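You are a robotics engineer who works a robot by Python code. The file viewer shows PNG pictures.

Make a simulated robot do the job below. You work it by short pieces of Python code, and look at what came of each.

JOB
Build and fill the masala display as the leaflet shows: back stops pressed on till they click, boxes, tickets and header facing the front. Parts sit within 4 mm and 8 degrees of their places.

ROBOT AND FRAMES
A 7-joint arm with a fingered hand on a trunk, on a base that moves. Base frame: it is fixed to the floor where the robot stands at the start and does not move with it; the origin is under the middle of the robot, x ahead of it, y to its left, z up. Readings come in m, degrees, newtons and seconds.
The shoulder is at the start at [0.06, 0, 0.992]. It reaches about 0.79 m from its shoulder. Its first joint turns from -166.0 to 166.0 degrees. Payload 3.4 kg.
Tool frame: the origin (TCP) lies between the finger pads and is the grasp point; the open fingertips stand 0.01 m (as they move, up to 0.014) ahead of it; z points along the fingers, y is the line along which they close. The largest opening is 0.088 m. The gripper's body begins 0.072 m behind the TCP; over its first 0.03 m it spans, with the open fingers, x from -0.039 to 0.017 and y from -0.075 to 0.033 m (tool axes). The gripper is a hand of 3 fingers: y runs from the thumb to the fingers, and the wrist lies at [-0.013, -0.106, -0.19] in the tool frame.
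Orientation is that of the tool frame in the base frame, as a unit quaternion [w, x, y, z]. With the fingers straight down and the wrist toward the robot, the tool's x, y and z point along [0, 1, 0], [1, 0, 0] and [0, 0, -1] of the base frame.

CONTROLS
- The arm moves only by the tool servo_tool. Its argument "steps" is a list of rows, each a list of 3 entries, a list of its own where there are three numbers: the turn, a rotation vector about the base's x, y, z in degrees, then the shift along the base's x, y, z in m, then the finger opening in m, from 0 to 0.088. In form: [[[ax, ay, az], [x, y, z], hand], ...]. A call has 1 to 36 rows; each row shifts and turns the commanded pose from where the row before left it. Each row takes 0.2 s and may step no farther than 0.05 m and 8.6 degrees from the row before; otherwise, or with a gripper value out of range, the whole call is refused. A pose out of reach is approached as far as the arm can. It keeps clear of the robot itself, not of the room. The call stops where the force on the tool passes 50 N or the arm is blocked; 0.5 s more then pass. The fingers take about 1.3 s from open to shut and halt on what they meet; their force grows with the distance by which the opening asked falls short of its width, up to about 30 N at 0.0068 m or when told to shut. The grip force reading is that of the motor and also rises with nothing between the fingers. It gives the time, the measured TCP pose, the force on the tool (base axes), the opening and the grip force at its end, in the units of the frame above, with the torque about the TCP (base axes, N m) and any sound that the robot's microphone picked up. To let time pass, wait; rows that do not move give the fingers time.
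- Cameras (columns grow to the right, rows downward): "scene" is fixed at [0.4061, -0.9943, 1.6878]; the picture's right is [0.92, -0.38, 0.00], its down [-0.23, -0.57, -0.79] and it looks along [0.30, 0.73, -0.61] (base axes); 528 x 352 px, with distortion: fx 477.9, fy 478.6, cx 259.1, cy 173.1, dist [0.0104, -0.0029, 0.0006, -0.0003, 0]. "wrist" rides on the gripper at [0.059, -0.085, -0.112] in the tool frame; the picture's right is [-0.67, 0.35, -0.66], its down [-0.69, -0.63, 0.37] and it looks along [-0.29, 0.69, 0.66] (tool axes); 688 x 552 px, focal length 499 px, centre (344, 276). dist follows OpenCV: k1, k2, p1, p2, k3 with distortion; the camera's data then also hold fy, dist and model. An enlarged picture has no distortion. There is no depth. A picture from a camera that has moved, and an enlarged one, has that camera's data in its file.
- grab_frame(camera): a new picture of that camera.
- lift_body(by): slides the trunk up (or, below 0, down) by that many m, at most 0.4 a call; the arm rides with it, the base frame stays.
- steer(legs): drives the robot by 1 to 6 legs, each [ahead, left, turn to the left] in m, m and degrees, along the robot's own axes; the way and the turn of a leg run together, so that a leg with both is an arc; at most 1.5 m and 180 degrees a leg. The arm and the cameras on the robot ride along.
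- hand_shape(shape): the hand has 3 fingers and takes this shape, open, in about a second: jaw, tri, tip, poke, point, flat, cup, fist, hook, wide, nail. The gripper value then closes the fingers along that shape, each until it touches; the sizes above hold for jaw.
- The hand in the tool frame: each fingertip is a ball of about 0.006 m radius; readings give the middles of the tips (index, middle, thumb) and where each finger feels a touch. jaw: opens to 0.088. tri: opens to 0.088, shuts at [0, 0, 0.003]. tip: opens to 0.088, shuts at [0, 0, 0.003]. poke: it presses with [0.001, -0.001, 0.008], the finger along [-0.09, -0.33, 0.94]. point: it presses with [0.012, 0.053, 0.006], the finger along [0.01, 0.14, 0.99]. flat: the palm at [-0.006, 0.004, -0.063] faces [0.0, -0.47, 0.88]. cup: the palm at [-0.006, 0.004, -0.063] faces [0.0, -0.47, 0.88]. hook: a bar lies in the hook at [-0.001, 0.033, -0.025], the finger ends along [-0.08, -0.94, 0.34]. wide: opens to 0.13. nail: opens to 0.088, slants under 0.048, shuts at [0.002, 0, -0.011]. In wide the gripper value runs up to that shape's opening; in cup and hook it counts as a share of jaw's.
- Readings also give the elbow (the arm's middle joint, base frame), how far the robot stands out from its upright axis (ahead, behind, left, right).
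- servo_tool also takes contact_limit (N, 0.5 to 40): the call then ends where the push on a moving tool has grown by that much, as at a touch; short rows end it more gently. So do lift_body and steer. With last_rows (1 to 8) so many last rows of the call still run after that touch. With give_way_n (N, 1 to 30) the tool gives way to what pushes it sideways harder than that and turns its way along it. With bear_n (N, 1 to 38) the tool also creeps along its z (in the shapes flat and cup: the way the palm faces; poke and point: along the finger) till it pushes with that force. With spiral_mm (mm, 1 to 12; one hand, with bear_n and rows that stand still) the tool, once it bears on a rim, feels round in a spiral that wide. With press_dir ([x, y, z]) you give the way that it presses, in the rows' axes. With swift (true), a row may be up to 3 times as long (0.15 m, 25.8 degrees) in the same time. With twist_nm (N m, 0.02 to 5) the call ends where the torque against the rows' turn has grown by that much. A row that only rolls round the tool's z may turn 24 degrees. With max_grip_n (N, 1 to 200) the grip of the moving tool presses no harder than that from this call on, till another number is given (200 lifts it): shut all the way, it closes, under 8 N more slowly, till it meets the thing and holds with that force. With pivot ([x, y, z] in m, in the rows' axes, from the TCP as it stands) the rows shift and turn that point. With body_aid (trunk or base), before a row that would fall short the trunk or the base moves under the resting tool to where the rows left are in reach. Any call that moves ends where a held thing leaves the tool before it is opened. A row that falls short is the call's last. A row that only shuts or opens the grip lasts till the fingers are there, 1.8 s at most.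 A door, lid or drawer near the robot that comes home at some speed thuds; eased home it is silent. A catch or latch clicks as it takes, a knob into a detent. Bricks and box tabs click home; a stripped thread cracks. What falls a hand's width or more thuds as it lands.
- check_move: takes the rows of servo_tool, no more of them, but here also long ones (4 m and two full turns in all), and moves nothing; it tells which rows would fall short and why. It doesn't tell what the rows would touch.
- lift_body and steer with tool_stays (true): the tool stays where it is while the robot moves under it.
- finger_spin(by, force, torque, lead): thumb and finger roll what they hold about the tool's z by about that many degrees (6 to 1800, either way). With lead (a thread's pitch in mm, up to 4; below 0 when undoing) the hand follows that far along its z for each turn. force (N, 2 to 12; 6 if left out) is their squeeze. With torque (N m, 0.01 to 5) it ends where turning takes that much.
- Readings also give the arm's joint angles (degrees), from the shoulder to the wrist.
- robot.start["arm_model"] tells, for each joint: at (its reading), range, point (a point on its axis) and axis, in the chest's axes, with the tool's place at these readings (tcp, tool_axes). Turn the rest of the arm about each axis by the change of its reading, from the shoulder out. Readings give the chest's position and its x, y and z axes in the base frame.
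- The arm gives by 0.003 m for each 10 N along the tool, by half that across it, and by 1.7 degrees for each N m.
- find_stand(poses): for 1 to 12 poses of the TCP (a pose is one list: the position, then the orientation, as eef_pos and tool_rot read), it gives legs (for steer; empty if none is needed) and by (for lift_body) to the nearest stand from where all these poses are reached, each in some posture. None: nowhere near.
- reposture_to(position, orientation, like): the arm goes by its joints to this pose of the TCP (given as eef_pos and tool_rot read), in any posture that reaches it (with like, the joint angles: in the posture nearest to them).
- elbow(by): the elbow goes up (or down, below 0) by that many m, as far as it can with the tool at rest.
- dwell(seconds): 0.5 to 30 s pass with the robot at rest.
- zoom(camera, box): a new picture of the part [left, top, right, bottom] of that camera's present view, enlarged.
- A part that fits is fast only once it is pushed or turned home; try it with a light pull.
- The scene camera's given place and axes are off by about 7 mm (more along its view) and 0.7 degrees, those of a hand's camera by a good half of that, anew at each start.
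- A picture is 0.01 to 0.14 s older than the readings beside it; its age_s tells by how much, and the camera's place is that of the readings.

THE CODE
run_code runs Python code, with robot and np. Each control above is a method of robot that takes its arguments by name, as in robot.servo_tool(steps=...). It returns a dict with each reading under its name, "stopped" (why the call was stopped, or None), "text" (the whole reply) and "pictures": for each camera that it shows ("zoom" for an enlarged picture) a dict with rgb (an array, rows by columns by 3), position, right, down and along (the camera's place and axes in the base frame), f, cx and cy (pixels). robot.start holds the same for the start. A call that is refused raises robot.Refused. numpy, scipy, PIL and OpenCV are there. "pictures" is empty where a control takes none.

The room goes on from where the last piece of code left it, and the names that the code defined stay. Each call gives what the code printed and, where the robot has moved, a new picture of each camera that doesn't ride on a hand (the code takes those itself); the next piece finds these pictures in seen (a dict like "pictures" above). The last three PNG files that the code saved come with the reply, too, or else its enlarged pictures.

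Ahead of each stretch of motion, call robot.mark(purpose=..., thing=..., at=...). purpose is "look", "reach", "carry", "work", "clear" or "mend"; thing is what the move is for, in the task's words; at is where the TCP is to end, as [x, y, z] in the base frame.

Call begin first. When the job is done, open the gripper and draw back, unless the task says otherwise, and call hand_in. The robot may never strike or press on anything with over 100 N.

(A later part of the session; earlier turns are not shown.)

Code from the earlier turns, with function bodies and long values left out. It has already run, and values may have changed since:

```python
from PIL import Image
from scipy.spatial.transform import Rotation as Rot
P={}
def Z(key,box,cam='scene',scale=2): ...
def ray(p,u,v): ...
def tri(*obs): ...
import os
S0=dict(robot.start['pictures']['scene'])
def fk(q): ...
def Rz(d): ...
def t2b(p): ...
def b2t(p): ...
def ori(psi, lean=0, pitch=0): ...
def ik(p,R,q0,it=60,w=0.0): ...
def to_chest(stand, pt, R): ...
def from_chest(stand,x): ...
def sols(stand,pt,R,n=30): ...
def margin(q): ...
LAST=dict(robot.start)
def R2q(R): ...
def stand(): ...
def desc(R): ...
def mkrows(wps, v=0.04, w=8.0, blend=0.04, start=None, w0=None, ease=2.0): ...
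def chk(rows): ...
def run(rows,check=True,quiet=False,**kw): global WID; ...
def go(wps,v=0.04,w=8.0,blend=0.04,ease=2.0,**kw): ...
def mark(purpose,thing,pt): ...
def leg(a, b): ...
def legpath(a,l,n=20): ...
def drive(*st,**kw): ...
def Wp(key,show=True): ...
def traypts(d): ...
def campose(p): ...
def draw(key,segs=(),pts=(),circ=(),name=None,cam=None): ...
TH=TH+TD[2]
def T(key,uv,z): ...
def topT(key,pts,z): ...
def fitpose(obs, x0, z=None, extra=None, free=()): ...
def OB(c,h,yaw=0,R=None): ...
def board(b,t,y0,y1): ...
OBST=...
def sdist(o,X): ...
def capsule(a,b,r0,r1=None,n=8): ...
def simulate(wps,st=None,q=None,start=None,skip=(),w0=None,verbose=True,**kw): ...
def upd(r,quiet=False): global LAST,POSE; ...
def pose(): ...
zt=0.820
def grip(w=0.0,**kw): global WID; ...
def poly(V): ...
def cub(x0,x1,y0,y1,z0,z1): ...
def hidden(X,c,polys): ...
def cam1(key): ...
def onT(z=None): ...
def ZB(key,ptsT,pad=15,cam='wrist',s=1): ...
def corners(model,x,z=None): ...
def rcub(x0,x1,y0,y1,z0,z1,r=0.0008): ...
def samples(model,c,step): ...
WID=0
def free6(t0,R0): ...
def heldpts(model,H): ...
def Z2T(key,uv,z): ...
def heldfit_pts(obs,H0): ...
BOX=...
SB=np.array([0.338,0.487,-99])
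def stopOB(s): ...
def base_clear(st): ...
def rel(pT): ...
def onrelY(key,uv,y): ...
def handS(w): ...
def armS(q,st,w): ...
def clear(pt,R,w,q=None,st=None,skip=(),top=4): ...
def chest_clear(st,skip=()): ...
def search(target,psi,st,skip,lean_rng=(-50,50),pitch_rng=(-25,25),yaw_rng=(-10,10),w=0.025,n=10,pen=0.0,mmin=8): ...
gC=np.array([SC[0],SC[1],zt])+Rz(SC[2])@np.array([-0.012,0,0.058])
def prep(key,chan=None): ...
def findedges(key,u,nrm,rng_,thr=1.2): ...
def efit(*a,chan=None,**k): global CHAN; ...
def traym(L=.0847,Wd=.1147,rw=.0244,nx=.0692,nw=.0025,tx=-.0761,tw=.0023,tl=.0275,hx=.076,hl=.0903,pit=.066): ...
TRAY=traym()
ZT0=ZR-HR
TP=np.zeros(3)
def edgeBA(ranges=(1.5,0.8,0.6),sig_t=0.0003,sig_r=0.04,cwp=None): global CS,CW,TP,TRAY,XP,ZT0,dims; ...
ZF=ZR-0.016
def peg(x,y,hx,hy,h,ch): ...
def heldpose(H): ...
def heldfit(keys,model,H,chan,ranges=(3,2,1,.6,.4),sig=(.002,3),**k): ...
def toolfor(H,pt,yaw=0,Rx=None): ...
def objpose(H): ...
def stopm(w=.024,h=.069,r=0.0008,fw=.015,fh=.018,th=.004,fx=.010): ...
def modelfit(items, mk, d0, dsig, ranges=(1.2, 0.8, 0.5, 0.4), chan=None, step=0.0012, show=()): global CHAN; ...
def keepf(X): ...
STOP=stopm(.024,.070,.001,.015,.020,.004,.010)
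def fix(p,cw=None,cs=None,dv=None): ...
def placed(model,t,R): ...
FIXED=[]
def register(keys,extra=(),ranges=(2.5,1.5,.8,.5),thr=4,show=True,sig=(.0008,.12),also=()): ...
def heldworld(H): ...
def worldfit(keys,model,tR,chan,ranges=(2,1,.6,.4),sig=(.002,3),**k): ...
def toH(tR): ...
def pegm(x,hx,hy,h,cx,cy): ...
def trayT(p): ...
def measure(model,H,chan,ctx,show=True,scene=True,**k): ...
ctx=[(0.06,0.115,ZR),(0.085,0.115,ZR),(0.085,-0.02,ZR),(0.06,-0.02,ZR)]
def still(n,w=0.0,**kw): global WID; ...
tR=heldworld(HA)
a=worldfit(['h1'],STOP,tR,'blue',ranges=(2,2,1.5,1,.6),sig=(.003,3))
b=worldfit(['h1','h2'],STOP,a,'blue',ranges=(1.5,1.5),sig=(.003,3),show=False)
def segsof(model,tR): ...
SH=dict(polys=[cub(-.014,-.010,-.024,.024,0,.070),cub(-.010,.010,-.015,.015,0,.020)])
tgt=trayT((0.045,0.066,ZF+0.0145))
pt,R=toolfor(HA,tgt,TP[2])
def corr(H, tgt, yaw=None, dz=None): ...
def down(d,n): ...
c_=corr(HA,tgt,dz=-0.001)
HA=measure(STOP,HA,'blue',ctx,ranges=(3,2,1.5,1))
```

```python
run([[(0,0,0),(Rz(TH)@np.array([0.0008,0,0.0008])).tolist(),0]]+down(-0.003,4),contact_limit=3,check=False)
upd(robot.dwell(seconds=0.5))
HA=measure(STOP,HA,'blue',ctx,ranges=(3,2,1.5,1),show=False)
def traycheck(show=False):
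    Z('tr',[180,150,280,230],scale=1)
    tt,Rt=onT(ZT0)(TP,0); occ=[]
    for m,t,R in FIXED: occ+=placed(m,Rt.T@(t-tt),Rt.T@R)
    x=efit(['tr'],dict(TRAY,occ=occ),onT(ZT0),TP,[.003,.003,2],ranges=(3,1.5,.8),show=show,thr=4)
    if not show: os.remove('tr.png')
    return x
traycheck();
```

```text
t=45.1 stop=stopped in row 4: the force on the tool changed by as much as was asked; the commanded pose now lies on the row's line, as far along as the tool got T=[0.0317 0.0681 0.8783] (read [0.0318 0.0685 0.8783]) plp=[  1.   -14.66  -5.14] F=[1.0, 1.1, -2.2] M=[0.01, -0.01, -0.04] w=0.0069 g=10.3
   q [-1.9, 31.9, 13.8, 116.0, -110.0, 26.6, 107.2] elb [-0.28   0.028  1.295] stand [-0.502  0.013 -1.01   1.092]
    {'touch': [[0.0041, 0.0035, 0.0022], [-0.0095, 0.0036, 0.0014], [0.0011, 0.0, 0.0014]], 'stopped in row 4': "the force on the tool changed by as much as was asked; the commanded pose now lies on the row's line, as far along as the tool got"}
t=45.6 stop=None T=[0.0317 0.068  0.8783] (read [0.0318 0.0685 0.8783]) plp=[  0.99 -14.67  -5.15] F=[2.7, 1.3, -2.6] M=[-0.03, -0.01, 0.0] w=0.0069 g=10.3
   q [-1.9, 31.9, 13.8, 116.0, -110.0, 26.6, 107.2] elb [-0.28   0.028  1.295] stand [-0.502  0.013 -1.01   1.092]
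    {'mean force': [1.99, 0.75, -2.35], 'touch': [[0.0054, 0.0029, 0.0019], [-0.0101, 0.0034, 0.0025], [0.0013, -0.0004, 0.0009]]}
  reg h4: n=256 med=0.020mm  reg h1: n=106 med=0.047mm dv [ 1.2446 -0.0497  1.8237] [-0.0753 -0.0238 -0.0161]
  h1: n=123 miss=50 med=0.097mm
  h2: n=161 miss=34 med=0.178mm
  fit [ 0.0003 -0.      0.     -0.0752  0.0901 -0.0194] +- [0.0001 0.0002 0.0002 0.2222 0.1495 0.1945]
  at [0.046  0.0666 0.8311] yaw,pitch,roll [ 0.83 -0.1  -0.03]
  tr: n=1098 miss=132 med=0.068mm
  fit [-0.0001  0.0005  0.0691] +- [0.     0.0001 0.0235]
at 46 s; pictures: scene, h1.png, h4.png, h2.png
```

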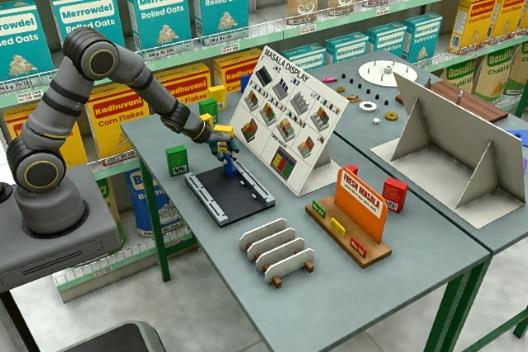

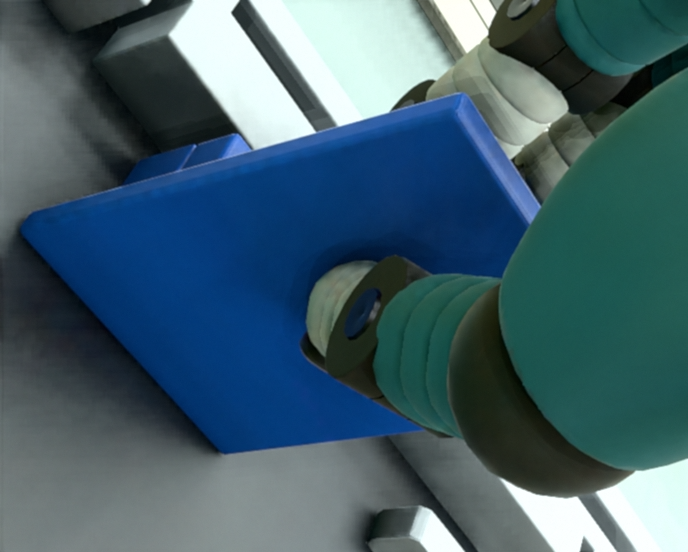

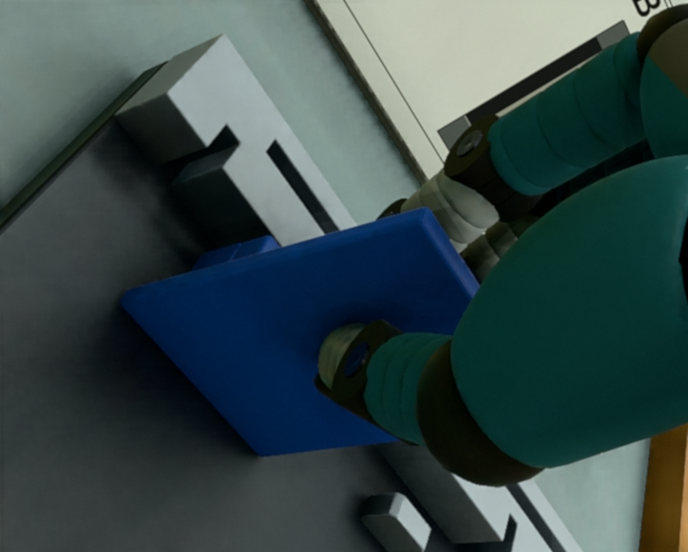

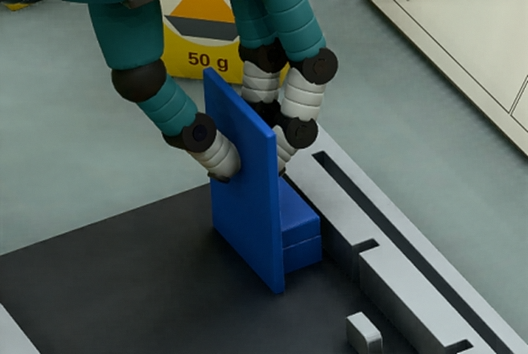

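```python
FIXED.append((STOP,t2b(trayT((0.046,0.066,ZF))),Rz(TH+TP[2])))
OBST['stopL']=OB([0.034,0.0665,ZF+.035],[.002,.024,.035])
def sim2(plan,q=None,st=None,start=None,w0=None,skip=()):
    # plan: ('arm',wps[,skip]) or ('base',stand)
    st=stand() if st is None else st; q=np.array(LAST['joint angles']) if q is None else q; cur=pose() if start is None else start; w=WID if w0 is None else w0
    for it in plan:
        if it[0]=='arm':
            q,cur=simulate(it[1],st=st,q=q,start=cur,w0=w,skip=list(skip)+list(it[2] if len(it)>2 else []))
            w=[a[2] for a in [(0,0,w)]+list(it[1]) if a[2] is not None][-1]
        else:
            b=tuple(it[1])+((st[3],) if len(it[1])==3 else ()); pth=legpath(st,leg(st,b),10)
            cl=min(clear(None,None,w,q,(*s,b[3]),skip,1)[0] for s in pth)
            p,R=to_chest(st,b2t(cur[0]),cur[1]); cur=(t2b(from_chest(b,p)),Rz(TH+b[2])@R); st=b
            print('drive ->',b2t(cur[0]).round(3),cl,'chest',min(chest_clear((*s,b[3]),skip)[0] for s in pth),'base',round(min(base_clear(s) for s in pth),3))
    return q,st,cur
gB=np.array([SB[0],SB[1],zt])+Rz(SB[2])@np.array([-0.012,0,0.052])
p0=b2t(pose()[0])
for stB,lean in [((-0.31,0.16,0,1.117),-35),((-0.31,0.16,15,1.117),-28)]:
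    print(stB,lean)
    RB=ori(81,lean,-3)
    sim2([('arm',[(p0+[0,0,0.06],None,0.03),((-0.03,0.15,1.03),ori(81-stB[2],lean,-3),0.03)],['stopL','tray','table']),('base',stB),
      ('arm',[(gB+[-0.06,-0.01,0.085],RB,0.026),(gB+[-0.015,0,0.04],RB,0.026),(gB,RB,0.022)],['SB']),
      ('arm',[(gB+[-0.02,0,0.11],RB,0),((0.12,0.3,1.02),ori(110,lean,-3),0),((0.02,-0.04,0.98),ori(180,lean,-6),0),((0.036,-0.066,0.883),None,0)],['SB','tray','table'])])
```

```text
(-0.31, 0.16, 0, 1.117) -35
14 rows; q [  76.   27.   94.  128. -164.  -12.   77.] margin 0 elb [-0.38 -0.1   1.32] [(0.047, 'cam', 'G1'), (0.077, 'thumb', 'G1'), (0.081, 'wrist', 'G1'), (0.086, 'palm', 'G1'), (0.09, 'fingers', 'Y2'), (0.099, 'fingers', 'G1')]
drive -> [0.16  0.305 1.055] (0.094, 'fingers', 'leaflet') chest (0.026, 'G1') base 0.055
11 rows; q [ -15.   72.   24.   54. -164.  -10.   85.] margin 0 elb [-0.    0.24  1.17] [(0.0, 'cam', 'Y3'), (0.02, 'thumb', 'G3'), (0.03, 'fingers', 'shelf'), (0.039, 'fingers', 'table'), (0.039, 'palm', 'shelf'), (0.041, 'palm', 'G3')]
23 rows; q [  19.   71.  -35.   62. -160. -108.  -67.] margin 0 elb [-0.01  0.06  1.18] [(0.01, 'cam', 'Y3'), (0.022, 'thumb', 'G3'), (0.031, 'fingers', 'shelf'), (0.039, 'palm', 'shelf'), (0.044, 'wrist', 'header'), (0.046, 'cam', 'header')]
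(-0.31, 0.16, 15, 1.117) -28
12 rows; q [  38.   -1.   51.  127. -115.  -21.   60.] margin 19 elb [-0.41  0.02  1.35] [(0.047, 'cam', 'G1'), (0.077, 'thumb', 'G1'), (0.081, 'wrist', 'G1'), (0.086, 'palm', 'G1'), (0.09, 'fingers', 'Y2'), (0.1, 'fingers', 'G1')]
drive -> [0.106 0.422 1.055] (0.105, 'fingers', 'shelf') chest (0.019, 'G1') base 0.017
10 rows; q [  -2.   73.   17.   47. -153.  -22.   83.] margin 11 elb [-0.01  0.26  1.16] [(0.015, 'cam', 'Y3'), (0.018, 'thumb', 'G3'), (0.03, 'fingers', 'shelf'), (0.039, 'fingers', 'table'), (0.04, 'palm', 'shelf'), (0.041, 'palm', 'G3')]
23 rows; q [  31.   70.  -39.   63. -160. -105.  -65.] margin 0 elb [-0.01  0.08  1.18] [(0.022, 'thumb', 'G3'), (0.024, 'cam', 'Y3'), (0.032, 'fingers', 'shelf'), (0.04, 'palm', 'shelf'), (0.049, 'cam', 'header'), (0.049, 'palm', 'G3')]
at 46 s; pictures: none, as the robot has not moved
```

```python
def show2(st,pt,R,w=0.01,skip=(),n=40,name=''):
    S=sols(st,pt,R,n); S=[q for q in S if fk(q)[2][3][2]>0.0]
    print(name,st,len(S))
    for sg in (1,-1):
        G=[q for q in S if q[5]*sg>0]
        G.sort(key=lambda q:-(min(margin(q),25)+100*fk(q)[2][3][2]))
        for q in G[:1]: print('    ',q.round(),'m',round(margin(q)),'elb',from_chest(st,fk(q)[2])[3].round(2),clear(None,None,w,q,st,list(skip)+['table','tray'],3))
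for st in [(-0.31,0.16,0,1.117),(-0.165,0.015,0,1.117),(-0.18,0.01,0,1.117)]:
    for lean in (-15,-22): show2(st,gB,ori(81,lean,-3),0.024,['SB'],name=f'pick {lean}',n=20)
for st in [(-0.31,0.16,0,1.117),(-0.165,0.015,0,1.117),(-0.33,-0.18,0,1.117),(-0.36,0,0,1.117)]:
    show2(st,(0.036,-0.066,0.883),ori(180,-20,-6),name='place')
```

```text
pick -15 (-0.31, 0.16, 0, 1.117) 0
pick -22 (-0.31, 0.16, 0, 1.117) 6
     [-28.  81. -11.  30.  53.  38. -93.] m 28 elb [-0.01  0.28  1.12] [(0.017, 'thumb', 'G3'), (0.027, 'cam', 'Y3'), (0.031, 'fingers', 'shelf')]
     [ -26.   81.   -6.   30. -133.  -37.   88.] m 28 elb [-0.01  0.27  1.12] [(0.017, 'thumb', 'G3'), (0.027, 'cam', 'Y3'), (0.031, 'fingers', 'shelf')]
pick -15 (-0.165, 0.015, 0, 1.117) 8
     [-30.  73.  31.  51. -21.  22. -40.] m 45 elb [0.11 0.16 1.17] [(0.016, 'thumb', 'G3'), (0.018, 'fore', 'leaflet'), (0.031, 'fingers', 'shelf')]
     [ -53.   71.  -20.   51. -118.  -29.   99.] m 46 elb [0.06 0.21 1.17] [(0.016, 'thumb', 'G3'), (0.031, 'fingers', 'shelf'), (0.036, 'fore', 'leaflet')]
pick -22 (-0.165, 0.015, 0, 1.117) 11
     [-43.  66.   6.  58.  20.  13. -64.] m 52 elb [0.08 0.19 1.19] [(0.017, 'thumb', 'G3'), (0.027, 'cam', 'Y3'), (0.031, 'fingers', 'shelf')]
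     [ -42.   66.    7.   58. -164.  -13.  119.] m 0 elb [0.08 0.19 1.19] [(0.017, 'thumb', 'G3'), (0.027, 'cam', 'Y3'), (0.031, 'fingers', 'shelf')]
pick -15 (-0.18, 0.01, 0, 1.117) 12
     [-34.  76.  24.  40.  -6.  26. -50.] m 38 elb [0.09 0.17 1.15] [(0.016, 'thumb', 'G3'), (0.021, 'fore', 'leaflet'), (0.031, 'fingers', 'shelf')]
     [ -49.   75.  -16.   40. -129.  -31.  107.] m 35 elb [0.06 0.2  1.15] [(0.016, 'thumb', 'G3'), (0.031, 'fingers', 'shelf'), (0.033, 'fore', 'leaflet')]
pick -22 (-0.18, 0.01, 0, 1.117) 14
     [-46.  70.  -2.  49.  31.  18. -70.] m 47 elb [0.06 0.19 1.17] [(0.017, 'thumb', 'G3'), (0.027, 'cam', 'Y3'), (0.031, 'fingers', 'shelf')]
     [ -56.   73.  -25.   49. -114.  -25.   95.] m 45 elb [0.04 0.22 1.16] [(0.017, 'thumb', 'G3'), (0.027, 'cam', 'Y3'), (0.031, 'fingers', 'shelf')]
place (-0.31, 0.16, 0, 1.117) 14
     [  6.  67. -46.  74.  23.  98. 119.] m 17 elb [-0.    0.11  1.19] [(0.053, 'cam', 'header'), (0.061, 'wrist', 'leaflet'), (0.068, 'wrist', 'rib0')]
     [  54.   61.   31.   74.  149. -100.  -24.] m 15 elb [-0.09 -0.03  1.22] [(0.053, 'cam', 'header'), (0.061, 'wrist', 'leaflet'), (0.068, 'wrist', 'rib0')]
place (-0.165, 0.015, 0, 1.117) 27
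     [ 12.  29. -14. 131.   1.  67. 144.] m 16 elb [ 0.04 -0.03  1.33] [(0.053, 'cam', 'header'), (0.061, 'wrist', 'leaflet'), (0.068, 'wrist', 'rib0')]
     [-102.  -45. -126.  131.  147.  -77.   -1.] m 16 elb [-0.04 -0.17  1.29] [(0.053, 'cam', 'header'), (0.061, 'wrist', 'leaflet'), (0.068, 'wrist', 'rib0')]
place (-0.33, -0.18, 0, 1.117) 27
     [-42.  57. -44.  94.  48.  97. 150.] m 18 elb [-0.08 -0.04  1.24] [(0.053, 'cam', 'header'), (0.061, 'wrist', 'leaflet'), (0.068, 'wrist', 'rib0')]
     [ -35.   52.  -34.   94. -139.  -92.  -25.] m 23 elb [-0.07 -0.07  1.25] [(0.053, 'cam', 'header'), (0.061, 'wrist', 'leaflet'), (0.068, 'wrist', 'rib0')]
place (-0.36, 0, 0, 1.117) 27
     [ 17.  53.   4.  81.   2.  92. 158.] m 14 elb [-0.08 -0.06  1.25] [(0.053, 'cam', 'header'), (0.061, 'wrist', 'leaflet'), (0.068, 'wrist', 'rib0')]
     [ -19.   67.  -50.   81. -141. -102.  -49.] m 13 elb [-0.06  0.06  1.2 ] [(0.053, 'cam', 'header'), (0.061, 'wrist', 'leaflet'), (0.068, 'wrist', 'rib0')]
at 46 s; pictures: none, as the robot has not moved
```

```python
def jointpath(q0,q1,st,w,skip=(),n=15):
    worst={};zs=[]
    for t in np.linspace(0,1,n):
        q=q0+(q1-q0)*t; zs.append(from_chest(st,fk(q)[0]))
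        for d,k,m in clear(None,None,w,q,st,skip,40): worst[(k,m)]=min(worst.get((k,m),9),d)
    print('joint path',sorted([(d,*k) for k,d in worst.items()])[:4],'\n   ',np.array(zs)[::2].round(2).tolist())
stB=(-0.18,0.01,0,1.117); RB=ori(81,-20,-3)
qB,_=ik(*to_chest(stB,gB,RB),[-50,73,-17,45,-122,-28,103])
preB=np.array([0.15,0.40,1.01])
qpre,cur=simulate([(gB+[-0.012,0,0.04],RB,0.024),(gB+[-0.05,-0.01,0.09],RB,0.024),(preB,RB,0.026)],st=stB,q=qB,start=(t2b(gB),RB),skip=['SB'],w0=0.024)
q1,c1=simulate([(p0+[-0.01,0,0.08],None,0.026)],skip=['stopL'])
st=stand(); jointpath(q1,qpre,st,0.026)
for stP in [(-0.33,-0.16,0),(-0.33,-0.22,0)]:
  for mid in [(0.2,0.30,1.02)]:
    sim2([('arm',[(gB+[-0.02,0,0.10],RB,0),((0.12,0.27,1.02),ori(130,-20,-5),0)],['SB']),('base',stP),
      ('arm',[((0.03,-0.05,0.96),ori(180,-20,-6),0),((0.036,-0.066,0.883),None,0)],['tray','table'])],q=qB,st=stB,start=(t2b(gB),RB),w0=0)
```

```text
9 rows; q [ -73.   13.  -20.  118. -127.   -8.   98.] margin 29 elb [-0.08  0.09  1.36] [(0.02, 'thumb', 'G3'), (0.031, 'fingers', 'shelf'), (0.039, 'cam', 'Y3'), (0.042, 'palm', 'shelf'), (0.042, 'wrist', 'leaflet'), (0.046, 'fore', 'leaflet')]
5 rows; q [ -1.  18.  16. 118. -83.  25.  81.] margin 29 elb [-0.33  0.02  1.33] [(0.029, 'fingers', 'tray'), (0.029, 'thumb', 'tray'), (0.044, 'cam', 'G1'), (0.053, 'fingers', 'table'), (0.053, 'thumb', 'table'), (0.075, 'thumb', 'G1')]
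joint path [(0.047, 'fingers', 'stopL'), (0.052, 'thumb', 'stopL'), (0.066, 'fingers', 'Y2'), (0.071, 'fingers', 'Y1')] 
    [[0.02, 0.07, 0.96], [0.02, 0.13, 0.97], [0.01, 0.18, 0.97], [-0.01, 0.24, 0.98], [-0.04, 0.29, 0.98], [-0.08, 0.33, 0.98], [-0.12, 0.37, 0.98], [-0.17, 0.4, 0.99]]
12 rows; q [ -30.    5.   -5.  127. -123.  -59.   32.] margin 20 elb [-0.07  0.04  1.37] [(0.025, 'thumb', 'G3'), (0.037, 'fingers', 'shelf'), (0.04, 'cam', 'Y3'), (0.042, 'palm', 'shelf'), (0.042, 'wrist', 'leaflet'), (0.046, 'fore', 'leaflet')]
drive -> [-0.03  0.1   1.02] (0.086, 'thumb', 'rib1') chest (0.026, 'G1') base 0.055
11 rows; q [ -15.   46.  -11.   95. -155.  -85.  -17.] margin 9 elb [-0.06 -0.11  1.27] [(0.053, 'cam', 'header'), (0.061, 'wrist', 'leaflet'), (0.068, 'wrist', 'rib0'), (0.072, 'cam', 'leaflet'), (0.073, 'fore', 'leaflet'), (0.081, 'fingers', 'stopL')]
12 rows; q [ -30.    5.   -5.  127. -123.  -59.   32.] margin 20 elb [-0.07  0.04  1.37] [(0.025, 'thumb', 'G3'), (0.037, 'fingers', 'shelf'), (0.04, 'cam', 'Y3'), (0.042, 'palm', 'shelf'), (0.042, 'wrist', 'leaflet'), (0.046, 'fore', 'leaflet')]
drive -> [-0.03  0.04  1.02] (0.086, 'thumb', 'rib1') chest (0.025, 'rack') base -0.005
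11 rows; q [ -20.   48.   -8.   92. -151.  -84.  -10.] margin 13 elb [-0.06 -0.15  1.27] [(0.053, 'cam', 'header'), (0.061, 'wrist', 'leaflet'), (0.068, 'wrist', 'rib0'), (0.072, 'cam', 'leaflet'), (0.073, 'fore', 'leaflet'), (0.081, 'wrist', 'header')]
at 46 s; pictures: none, as the robot has not moved
```

```python
mark('clear','back stop',p0+[-0.01,0,0.08])
rows=[[[0,0,0],[0,0,0],0.02]]+mkrows([(p0+[-0.005,0,0.075],None,0.026)],w0=0.02)
run(rows)
def repo(q,st=None,pt=None,R=None):
    st=stand() if st is None else st
    if pt is None:
        x,Rr,_,_=fk(q); pt=from_chest(st,x); R=Rz(TH+st[2])@Rr
    return upd(robot.reposture_to(position=[float(a) for a in t2b(pt)],orientation=R2q(R),like=[float(a) for a in q]))
mark('reach','back stop',gB)
repo(qpre)
upd(robot.lift_body(by=0.025))
print(LAST['trunk travel left (down, up)'])
Wp('w11');
```

```text
t=48.6 stop=None T=[0.0287 0.0678 0.9548] (read [0.0278 0.0677 0.9549]) plp=[  1.   -14.76  -5.17] F=[-0.1, 0.4, 0.0] M=[0.03, 0.01, -0.02] w=0.0273 g=0.1
   q [-0.5, 19.1, 15.4, 116.8, -83.1, 24.4, 80.3] elb [-0.324  0.023  1.33 ] stand [-0.502  0.013 -1.01   1.092]
t=51.1 stop=None T=[-0.1673  0.3968  0.9848] (read [-0.1662  0.3974  0.9839]) plp=[ 80.95 -20.16  -2.7 ] F=[0.4, 0.2, 0.2] M=[0.01, -0.01, 0.01] w=0.0271 g=0.0
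   q [-74.2, 12.6, -21.5, 119.2, -125.1, -8.6, 95.1] elb [-0.404  0.094  1.339] stand [-0.502  0.013 -1.01   1.09 ]
t=52.1 stop=None T=[-0.1649  0.3954  1.0098] (read [-0.1656  0.3972  1.0097]) plp=[ 80.87 -20.21  -2.56] F=[0.9, -0.5, -0.7] M=[-0.04, -0.01, 0.0] w=0.0271 g=0.1
   q [-73.3, 12.6, -20.7, 119.1, -124.8, -8.5, 94.7] elb [-0.409  0.096  1.364] stand [-0.502  0.013 -1.01   1.117]
[-0.59, 0.0]
at 52 s; pictures: scene, w11.png
```

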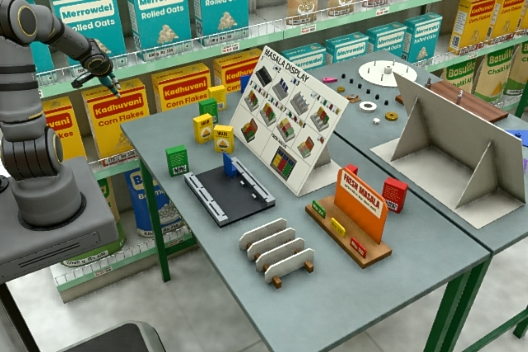

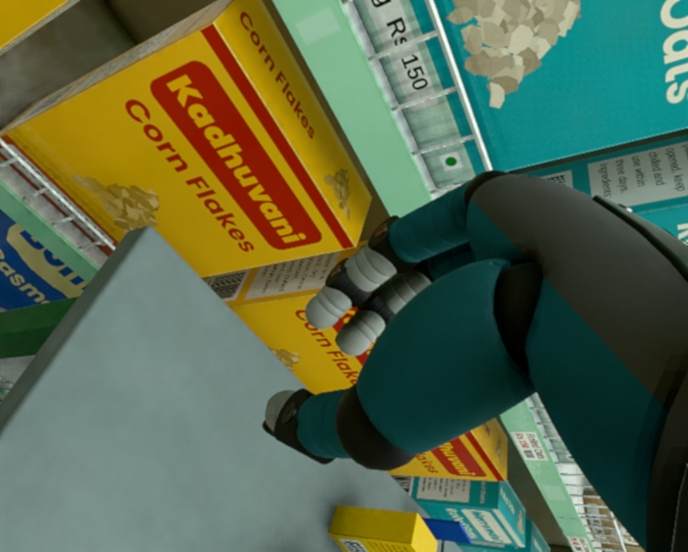

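```python
Z('t0',[0,0,264,176]); os.remove('t0.png')
def planeline(k1,a1,b1,k2,a2,b2,Xs=(0,0.3)):
    A=[];B=[]
    for k,a,b in ((k1,a1,b1),(k2,a2,b2)):
        o,d1=ray(fix(P[k]),*a);_,d2=ray(fix(P[k]),*b); n=Rz(-TH)@np.cross(d1,d2); A.append(n);B.append(n@b2t(o))
    A=np.array(A);B=np.array(B)
    return [np.r_[X,np.linalg.solve(A[:,1:],B-A[:,0]*X)] for X in Xs]
print('shelf lower edge',planeline('w11',(268,0),(385,205),'t0',(250,357),(840,216),(-0.15,0)))
print('rail wire',planeline('w11',(428,0),(492,165),'t0',(230,281),(700,178),(-0.15,0)))
print('table corner',T('w11',(150,226),zt))
```

```text
shelf lower edge [array([-0.15  ,  0.3785,  1.0664]), array([0.    , 0.4232, 1.0449])]
rail wire [array([-0.15  ,  0.5996,  1.0269]), array([0.    , 0.5693, 1.0395])]
table corner [-0.1501  0.5257  0.82  ]
at 52 s; pictures: 194_zoom.png
```

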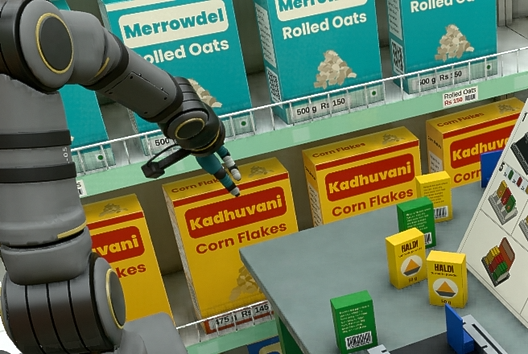

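```python
for a,b in [((527,446),(921,193)),((451,161),(487,246))]:
    X,e=tri((fix(P['w11']),*a),(fix(P['t0']),*b)); print(b2t(X),e)
X,e=tri((fix(P['w7']),528,143),(fix(P['t0']),921,193)); print(b2t(X),e)
```

```text
[0.329  0.5999 0.9617] [0.0018, 0.0018]
[-0.0778  0.6214  0.9982] [0.0003, 0.0003]
[0.5863 0.7658 0.8968] [0.1612, 0.1612]
at 52 s; pictures: none, as the robot has not moved
```

```python
OBST['shelf']=OB([0.3,0.785,1.0],[0.85,0.2,1.0])
sim2([('base',(-0.19,0.0,0))])
drive((-0.19,0.0,0))
Wp('w12'); Z('t0',[90,80,290,260]);
```

```text
drive -> [0.141 0.388 1.01 ] (0.094, 'thumb', 'G2') chest (0.035, 'G1') base 0.211
t=60.0 stop=stopped in leg 1: the robot was blocked (trunk on something outside, ahead, 0.88 m up); the commanded pose is now the measured one T=[0.0423 0.3923 1.01  ] (read [0.0418 0.3929 1.0102]) plp=[ 81.64 -20.14  -2.71] F=[0.0, -0.2, -0.2] M=[0.03, -0.03, 0.01] w=0.0271 g=0.1
   q [-73.4, 12.6, -20.9, 119.1, -124.9, -8.6, 94.9] elb [-0.19   0.091  1.364] stand [-0.289  0.014 -0.21   1.117]
    {'stops so far': 1, 'stopped in leg 1': 'the robot was blocked (trunk on something outside, ahead, 0.88 m up); the commanded pose is now the measured one'}
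at 60 s; pictures: scene, w12.png, t0.png
```

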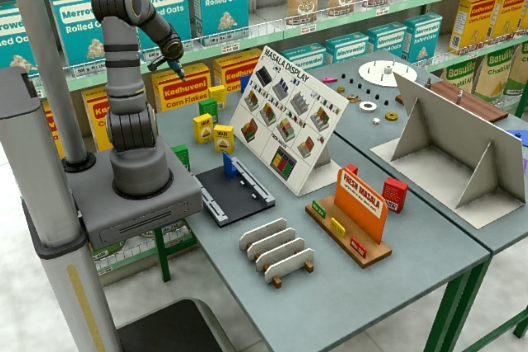

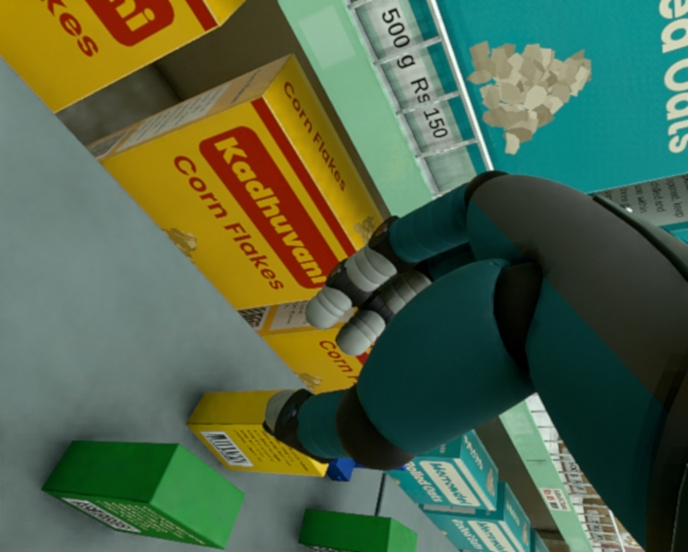

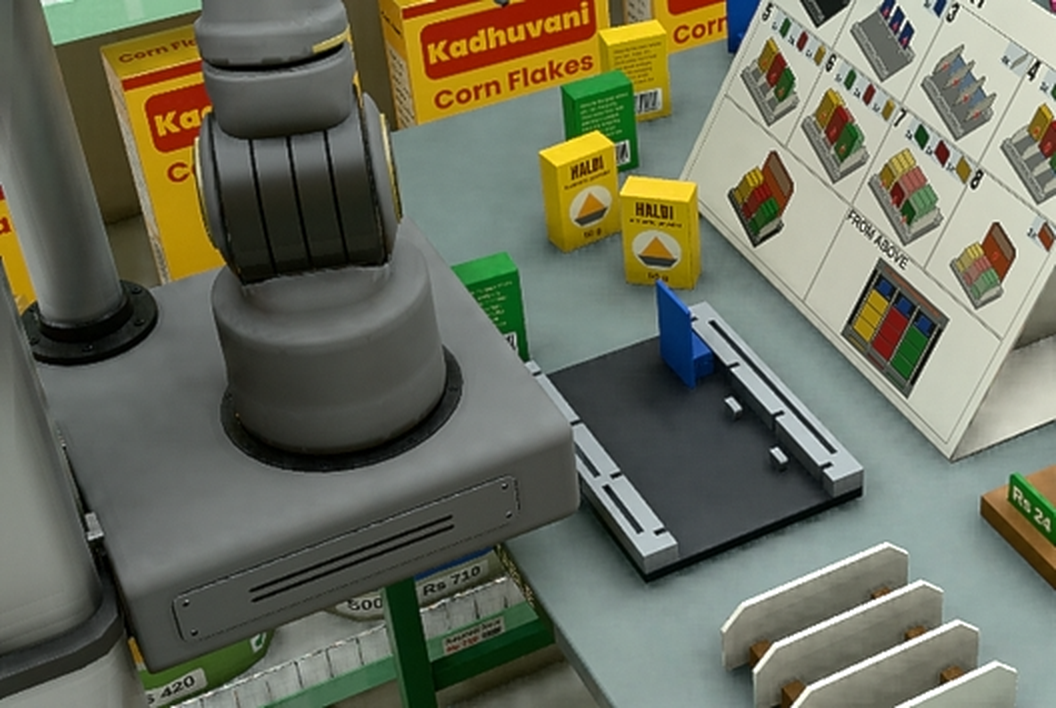

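```python
print(LAST['text']); st=stand()
for uv in [(415,228),(563,420),(100,545),(245,270)]: print(uv,rel(T('t0',uv,st[3]-0.153)))
for y in (-0.11,-0.12,-0.13): print(y,onrelY('t0',(582,515),y),onrelY('t0',(150,672),y))
Z('se2',[155,125,215,185]); 
print([T('se2',uv,zt+0.0835) for uv in [(545,287),(512,230)]])
Z('t1',[10,200,210,352]);
```

```text
time_s: 60.0
eef_pos: [0.6813, 0.3936, 1.0102]
tool_rot: [0.174, 0.0, 0.984, 0.025]
contact_force: [0.0, -0.2, -0.2]
moment: [0.03, -0.03, 0.01]
width: 0.0271
grasp_force: 0.1
shape: jaw
fingertips: [[0.0064, 0.0183, 0.0037], [-0.0104, 0.0195, 0.0029], [0.0002, -0.0189, 0.0018]]
joint angles: [-73.4, 12.6, -20.9, 119.1, -124.9, -8.6, 94.9]
elbow: [0.4983, 0.0597, 1.3643]
trunk travel left (down, up): [-0.59, 0.0]
robot x, y, heading: [0.412, -0.0312, 8.6]
stands out: [0.353, 0.257, 0.435, 0.281]
chest position: [0.411, -0.0364, 1.117]
chest axes: [[0.9885, 0.1515, 0.0006], [-0.1515, 0.9884, -0.0011], [-0.0007, 0.001, 1.0]]
stops so far: 1
stopped in leg 1: the robot was blocked (trunk on something outside, ahead, 0.88 m up); the commanded pose is now the measured one
(415, 228) [ 0.1667  0.1401 -0.153 ]
(563, 420) [ 0.1673 -0.1078 -0.153 ]
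(100, 545) [-0.1062 -0.0753 -0.153 ]
(245, 270) [ 0.0478  0.1509 -0.153 ]
-0.11 [ 0.1724 -0.11   -0.2323] [-0.1033 -0.11   -0.2272]
-0.12 [ 0.1685 -0.12   -0.2227] [-0.1039 -0.12   -0.2176]
-0.13 [ 0.1647 -0.13   -0.2131] [-0.1045 -0.13   -0.2081]
[array([-0.0549,  0.1499,  0.9035]), array([-0.052 ,  0.177 ,  0.9035])]
at 60 s; pictures: se2.png, t1.png
```

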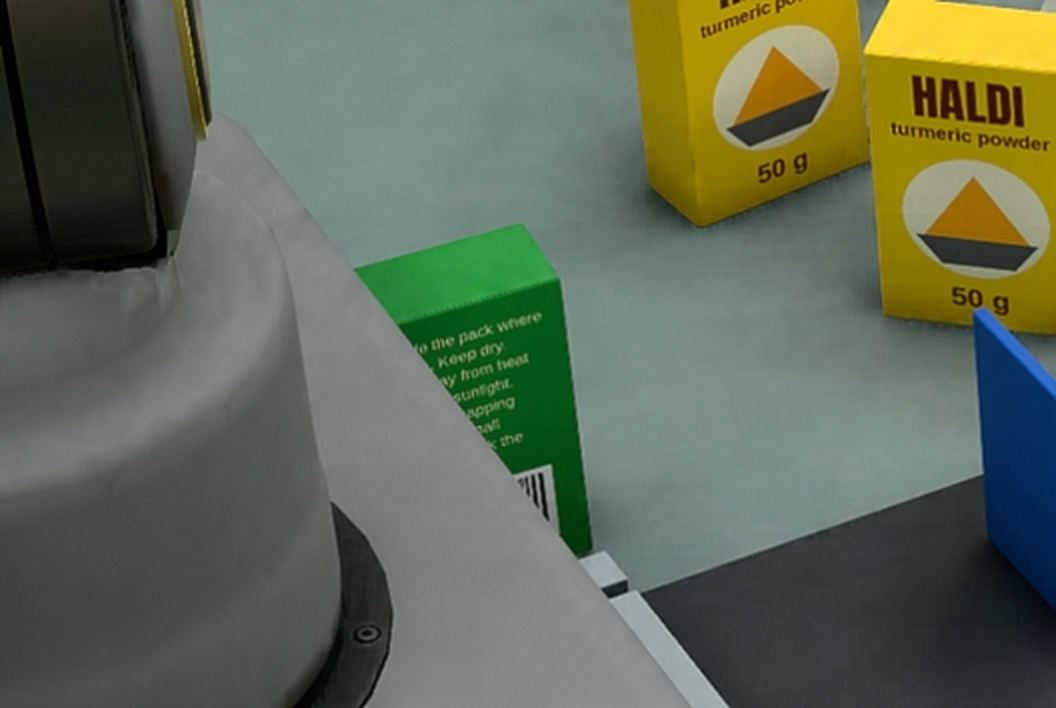

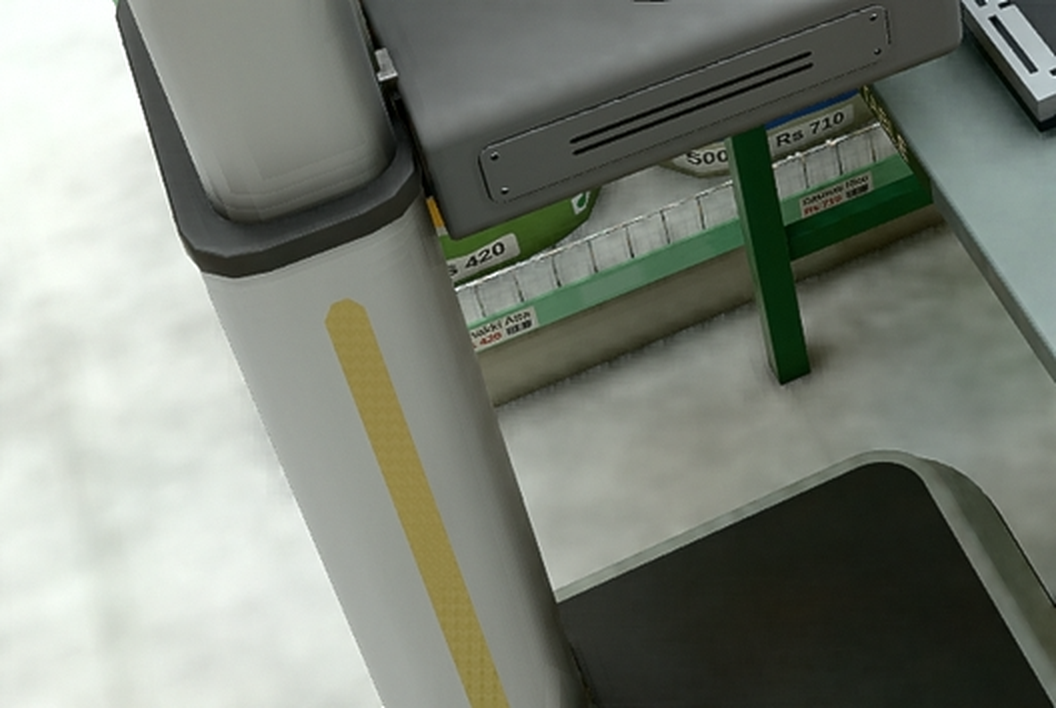

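```python
def chest_clear(st,skip=()):
    g=np.array([[x,y,-0.237+dz] for x in np.linspace(-0.105,0.178,15) for y in np.linspace(-.14,.147,15) for dz in (0,0.02,0.04)]+[[-0.08,y,0.81-st[3]] for y in (-.1,0,.1)])
    g=g@Rz(st[2]).T+[st[0],st[1],st[3]]
    return sorted((round(float(sdist(o,g).min()),3),n) for n,o in OBST.items() if n not in skip)[:3]
def boxm(w=.028,d=.014,h=.084,r=.0008): return dict(polys=[rcub(-d,d,-w,w,0,h,r)])
xs,d=modelfit([(['w1c'],onT(),np.array(BOX[k],float),[.002,.002,2]) for k in ('Y1','Y2','G1')]+[(['w3c'],onT(),np.array(BOX['R2'],float),[.002,.002,2]),(['sf'],onT(),np.array(BOX['Y2'],float),[.002,.002,2]),(['se'],onT(),np.array(BOX['G1'],float),[.002,.002,2]),(['w4d'],onT(),np.array(BOX['R2'],float),[.002,.002,2])],boxm,[.028,.014,.084,.0008],[.001,.001,.001,.0003],ranges=(2,1.2,.8,.5))
print(xs); BOXM=boxm(*d)
g1=efit(['se2'],BOXM,onT(),np.array(BOX['G1'])+[0.004,0.001,0],[.003,.003,2],ranges=(3,2,1,.6),chan='green')
BOX['G1']=tuple(g1); OBST['G1']=OB([g1[0],g1[1],zt+.042],[.014,.028,.042],g1[2])
print(stand(),chest_clear(stand()))
for st in [(-0.165,-0.015,0,1.117),(-0.16,-0.012,-5,1.117)]:
    print(st,chest_clear(st))
    search(gC,113.8,st,['SC'],n=4,pitch_rng=(-10,25),yaw_rng=(-5,5))
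    search(gC,113.8,st,['SC'],n=4,pitch_rng=(-10,8),yaw_rng=(-5,5))
    show2(st,gB,ori(81,-20,-3),0.024,['SB'],name='B',n=20)
```

```text
sizes [27.8  13.71 83.92  0.38]
[array([  0.0599,   0.2864, 277.2048]), array([  0.0884,   0.1973, 226.7199]), array([-0.0815,  0.1675, 84.5022]), array([  0.2821,  -0.1704, 105.5055]), array([  0.0887,   0.197 , 229.0728]), array([-0.0814,  0.1661, 83.3186]), array([  0.2829,  -0.1687, 106.2774])]
  se2: n=129 miss=195 med=0.079mm
  fit [-0.0775  0.1665 86.3292] +- [0.0001 0.0002 0.7715]
(np.float64(-0.28940160336343995), np.float64(0.014358613912406434), np.float64(-0.20991403655926355), 1.117) [(0.005, 'G1'), (0.044, 'tray'), (0.06, 'table')]
(-0.165, -0.015, 0, 1.117) [(0.019, 'G1'), (0.019, 'stopL'), (0.036, 'tray')]
  yaw,lean,pitch [ 5. -8. 19.] q [ -15.   66.   12.   50.    9.   60. -105.] elb [0.14 0.05 1.19] [(0.016, 'fore', 'leaflet'), (0.052, 'cam', 'leaflet'), (0.055, 'wrist', 'leaflet')]
  yaw,lean,pitch [-5. -6. 19.] q [-15.  66.  11.  50.   9.  59. -95.] elb [0.14 0.06 1.19] [(0.016, 'fore', 'leaflet'), (0.043, 'cam', 'leaflet'), (0.055, 'wrist', 'leaflet')]
  yaw,lean,pitch [-5. -8.  8.] q [ -12.   65.    7.   53. -153.  -59.   71.] elb [0.14 0.04 1.2 ] [(0.013, 'fore', 'leaflet'), (0.055, 'cam', 'leaflet'), (0.061, 'wrist', 'leaflet')]
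  yaw,lean,pitch [  4. -50.  -6.] q [-13.  59.  -9.  83.  91.  61. 164.] elb [0.13 0.04 1.22] [(-0.032, 'fore', 'leaflet'), (0.03, 'wrist', 'leaflet'), (0.04, 'fingers', 'rib1')]
B (-0.165, -0.015, 0, 1.117) 13
     [-43.  75.  10.  41.   4.  21. -49.] m 39 elb [0.08 0.17 1.15] [(0.017, 'thumb', 'G3'), (0.031, 'cam', 'Y3'), (0.032, 'fore', 'leaflet')]
     [ -60.   78.  -34.   41. -112.  -30.  105.] m 39 elb [0.04 0.2  1.14] [(0.017, 'thumb', 'G3'), (0.031, 'cam', 'Y3'), (0.041, 'palm', 'G3')]
(-0.16, -0.012, -5, 1.117) [(0.005, 'stopL'), (0.024, 'G1'), (0.036, 'tray')]
  yaw,lean,pitch [-5. -6. 18.] q [-20.  66.  12.  51.   9.  59. -95.] elb [0.14 0.05 1.19] [(0.018, 'fore', 'leaflet'), (0.044, 'cam', 'leaflet'), (0.057, 'wrist', 'leaflet')]
  yaw,lean,pitch [-5. -5. 18.] q [-20.  66.  12.  50.   9.  60. -95.] elb [0.14 0.05 1.19] [(0.018, 'fore', 'leaflet'), (0.045, 'cam', 'leaflet'), (0.059, 'wrist', 'leaflet')]
  yaw,lean,pitch [ -5. -10.   8.] q [  3.  74.  52.  58. 156. -55.  92.] elb [ 0.16 -0.03  1.17] [(0.003, 'fore', 'leaflet'), (0.037, 'elbow', 'leaflet'), (0.053, 'cam', 'leaflet')]
  yaw,lean,pitch [  0. -47.  -2.] q [-14.  54.   1.  90.  90.  48. 164.] elb [0.13 0.02 1.24] [(-0.031, 'fore', 'leaflet'), (0.01, 'wrist', 'leaflet'), (0.037, 'fingers', 'rib1')]
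B (-0.16, -0.012, -5, 1.117) 10
     [-53.  74.  -1.  43.  23.  22. -58.] m 41 elb [0.07 0.18 1.16] [(0.017, 'thumb', 'G3'), (0.031, 'cam', 'Y3'), (0.035, 'fore', 'leaflet')]
     [ -54.   74.   -3.   43. -153.  -22.  120.] m 11 elb [0.07 0.18 1.16] [(0.017, 'thumb', 'G3'), (0.031, 'cam', 'Y3'), (0.036, 'fore', 'leaflet')]
at 60 s; pictures: se2.png
```

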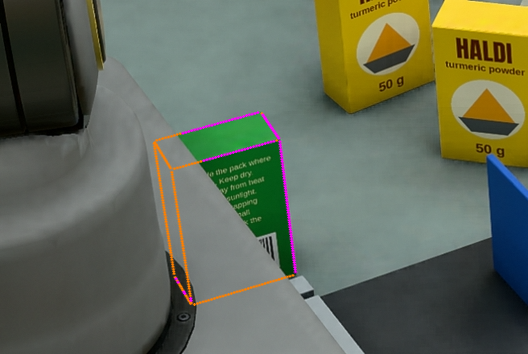

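```python
def stand():
    x,y,h=LAST['robot x, y, heading']; ax=np.array(LAST['chest axes']); h=0.5*(h+np.degrees(np.arctan2(ax[0][1],ax[0][0])))
    a=np.array([x,y]); b=np.array(LAST['chest position'][:2]); tcp=0.5*(pose()[0]+np.array(LAST['eef_pos']))
    c=(tcp-Rz(h)@fk(np.array(LAST['joint angles']))[0])[:2]
    global SDBG; SDBG=[b2t([*v,0])[:2] for v in (a,b,c)]
    p=b2t([*((a+b+2*c)/4),0]); return (float(p[0]),float(p[1]),float(h-TH),LAST['chest position'][2])
print(stand(),SDBG)
mark('mend','back stop',b2t(pose()[0])+[0,-0.03,0])
drive((-0.294,-0.022,0)); print(SDBG)
Z('t0',[90,80,290,260]); st=stand()
print(chest_clear(st),chest_clear((-0.18,st[1],st[2],st[3])))
```

```text
(-0.29084594634865096, 0.010836776047296617, -0.15316765648014297, 1.117) [array([-0.2894,  0.0144]), array([-0.2912,  0.0094]), array([-0.2914,  0.0098])]
t=61.2 stop=None T=[0.0382 0.3591 1.0087] (read [0.0368 0.3597 1.0113]) plp=[ 81.73 -20.27  -2.65] F=[0.8, -0.2, 0.4] M=[-0.01, -0.03, -0.02] w=0.0271 g=0.0
   q [-73.5, 12.6, -20.9, 119.1, -124.9, -8.6, 94.9] elb [-0.194  0.056  1.363] stand [-0.294 -0.024 -0.121  1.117]
    {'stops so far': 1}
[array([-0.2924, -0.0246]), array([-0.2931, -0.0241]), array([-0.295 , -0.0241])]
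[(0.033, 'G1'), (0.047, 'tray'), (0.06, 'rack')] [(0.029, 'G1'), (0.034, 'stopL'), (0.036, 'tray')]
at 61 s; pictures: scene, t0.png
```

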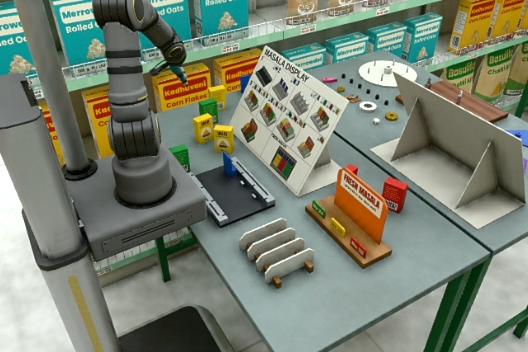

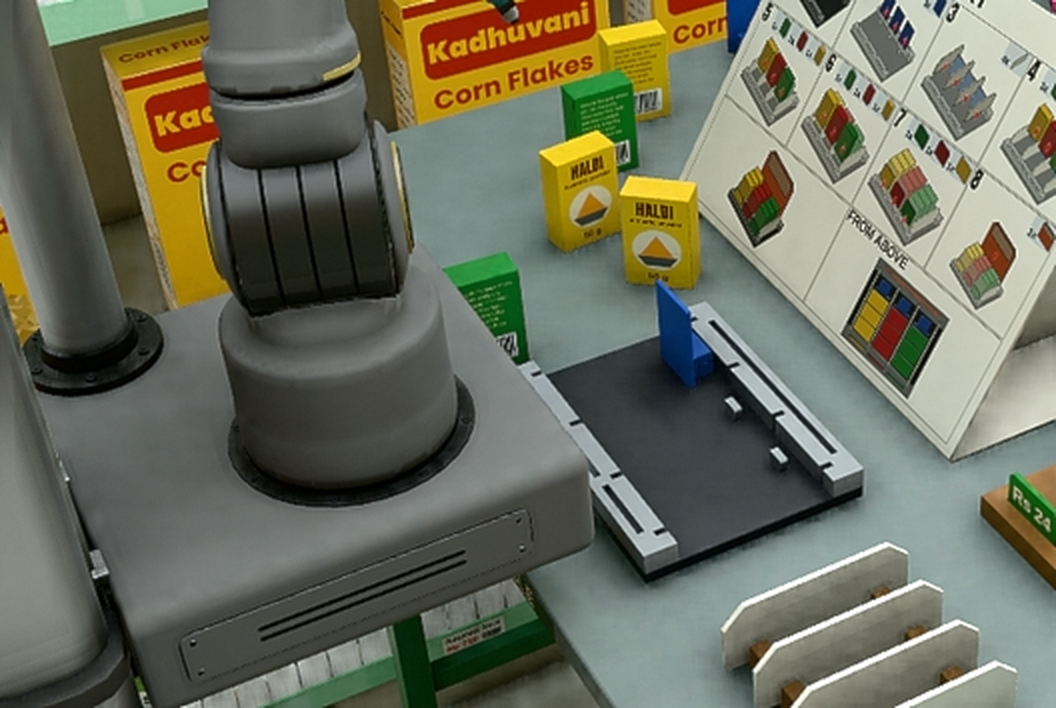

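```python
mark('reach','back stop',gB)
drive((-0.176,-0.022,0)); print(SDBG)
st=stand(); print(chest_clear(st))
Wp('w12'); Z('t0',[90,30,330,260]);
```

```text
t=64.6 stop=stopped in leg 1: the robot was blocked (trunk on something outside, left, 0.88 m up); the commanded pose is now the measured one T=[0.0455 0.3593 1.009 ] (read [0.0463 0.3587 1.0096]) plp=[ 81.65 -20.15  -2.68] F=[-0.3, -0.5, 0.2] M=[-0.02, -0.02, -0.01] w=0.0271 g=0.0
   q [-73.4, 12.6, -20.9, 119.1, -124.9, -8.6, 94.9] elb [-0.19   0.054  1.363] stand [-0.286 -0.024 -0.121  1.117]
    {'stops so far': 2, 'stopped in leg 1': 'the robot was blocked (trunk on something outside, left, 0.88 m up); the commanded pose is now the measured one'}
[array([-0.2848, -0.0233]), array([-0.2864, -0.0233]), array([-0.2873, -0.024 ])]
[(0.031, 'G1'), (0.042, 'tray'), (0.055, 'rack')]
at 65 s; pictures: scene, w12.png, t0.png
```

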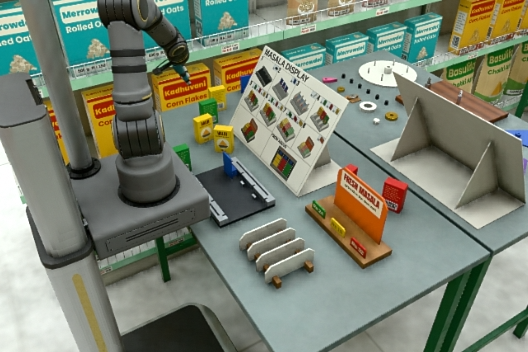

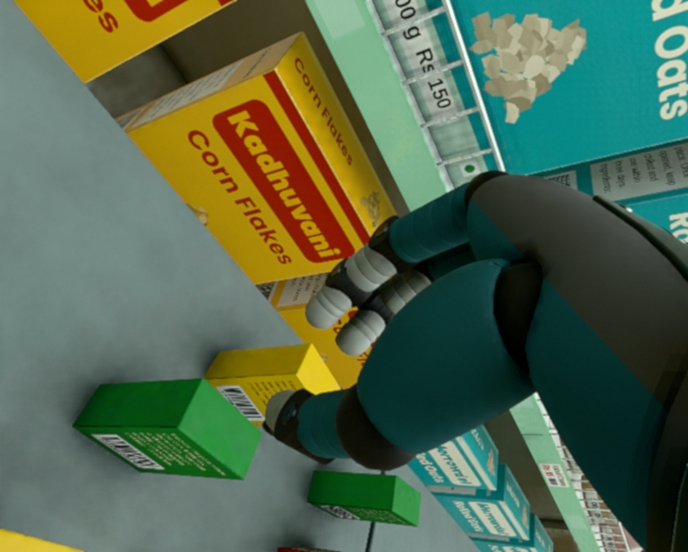

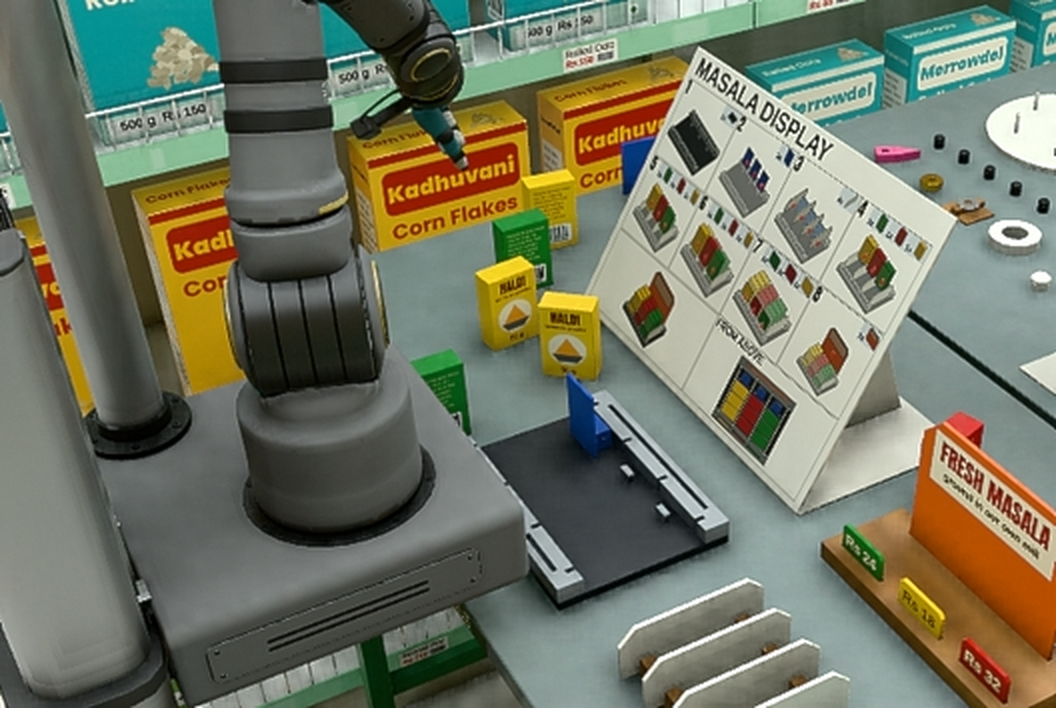

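```python
Z('se2',[155,125,215,185]); 
g1=efit(['se2'],BOXM,onT(),np.array(BOX['G1'])+[0.003,0.001,0],[.004,.004,4],ranges=(4,3,2,1,.6),chan='green')
st=stand()
Z('t1',[40,130,220,265]);
im=Image.fromarray(S0['rgb']).crop((0,190,88,310)).resize((704,960),Image.LANCZOS); im.save('s0c.png')
```

```text
se2: n=168 miss=156 med=0.097mm
  fit [-0.0737  0.1662 91.8533] +- [0.0001 0.0002 0.3363]
at 65 s; pictures: se2.png, t1.png, s0c.png
```

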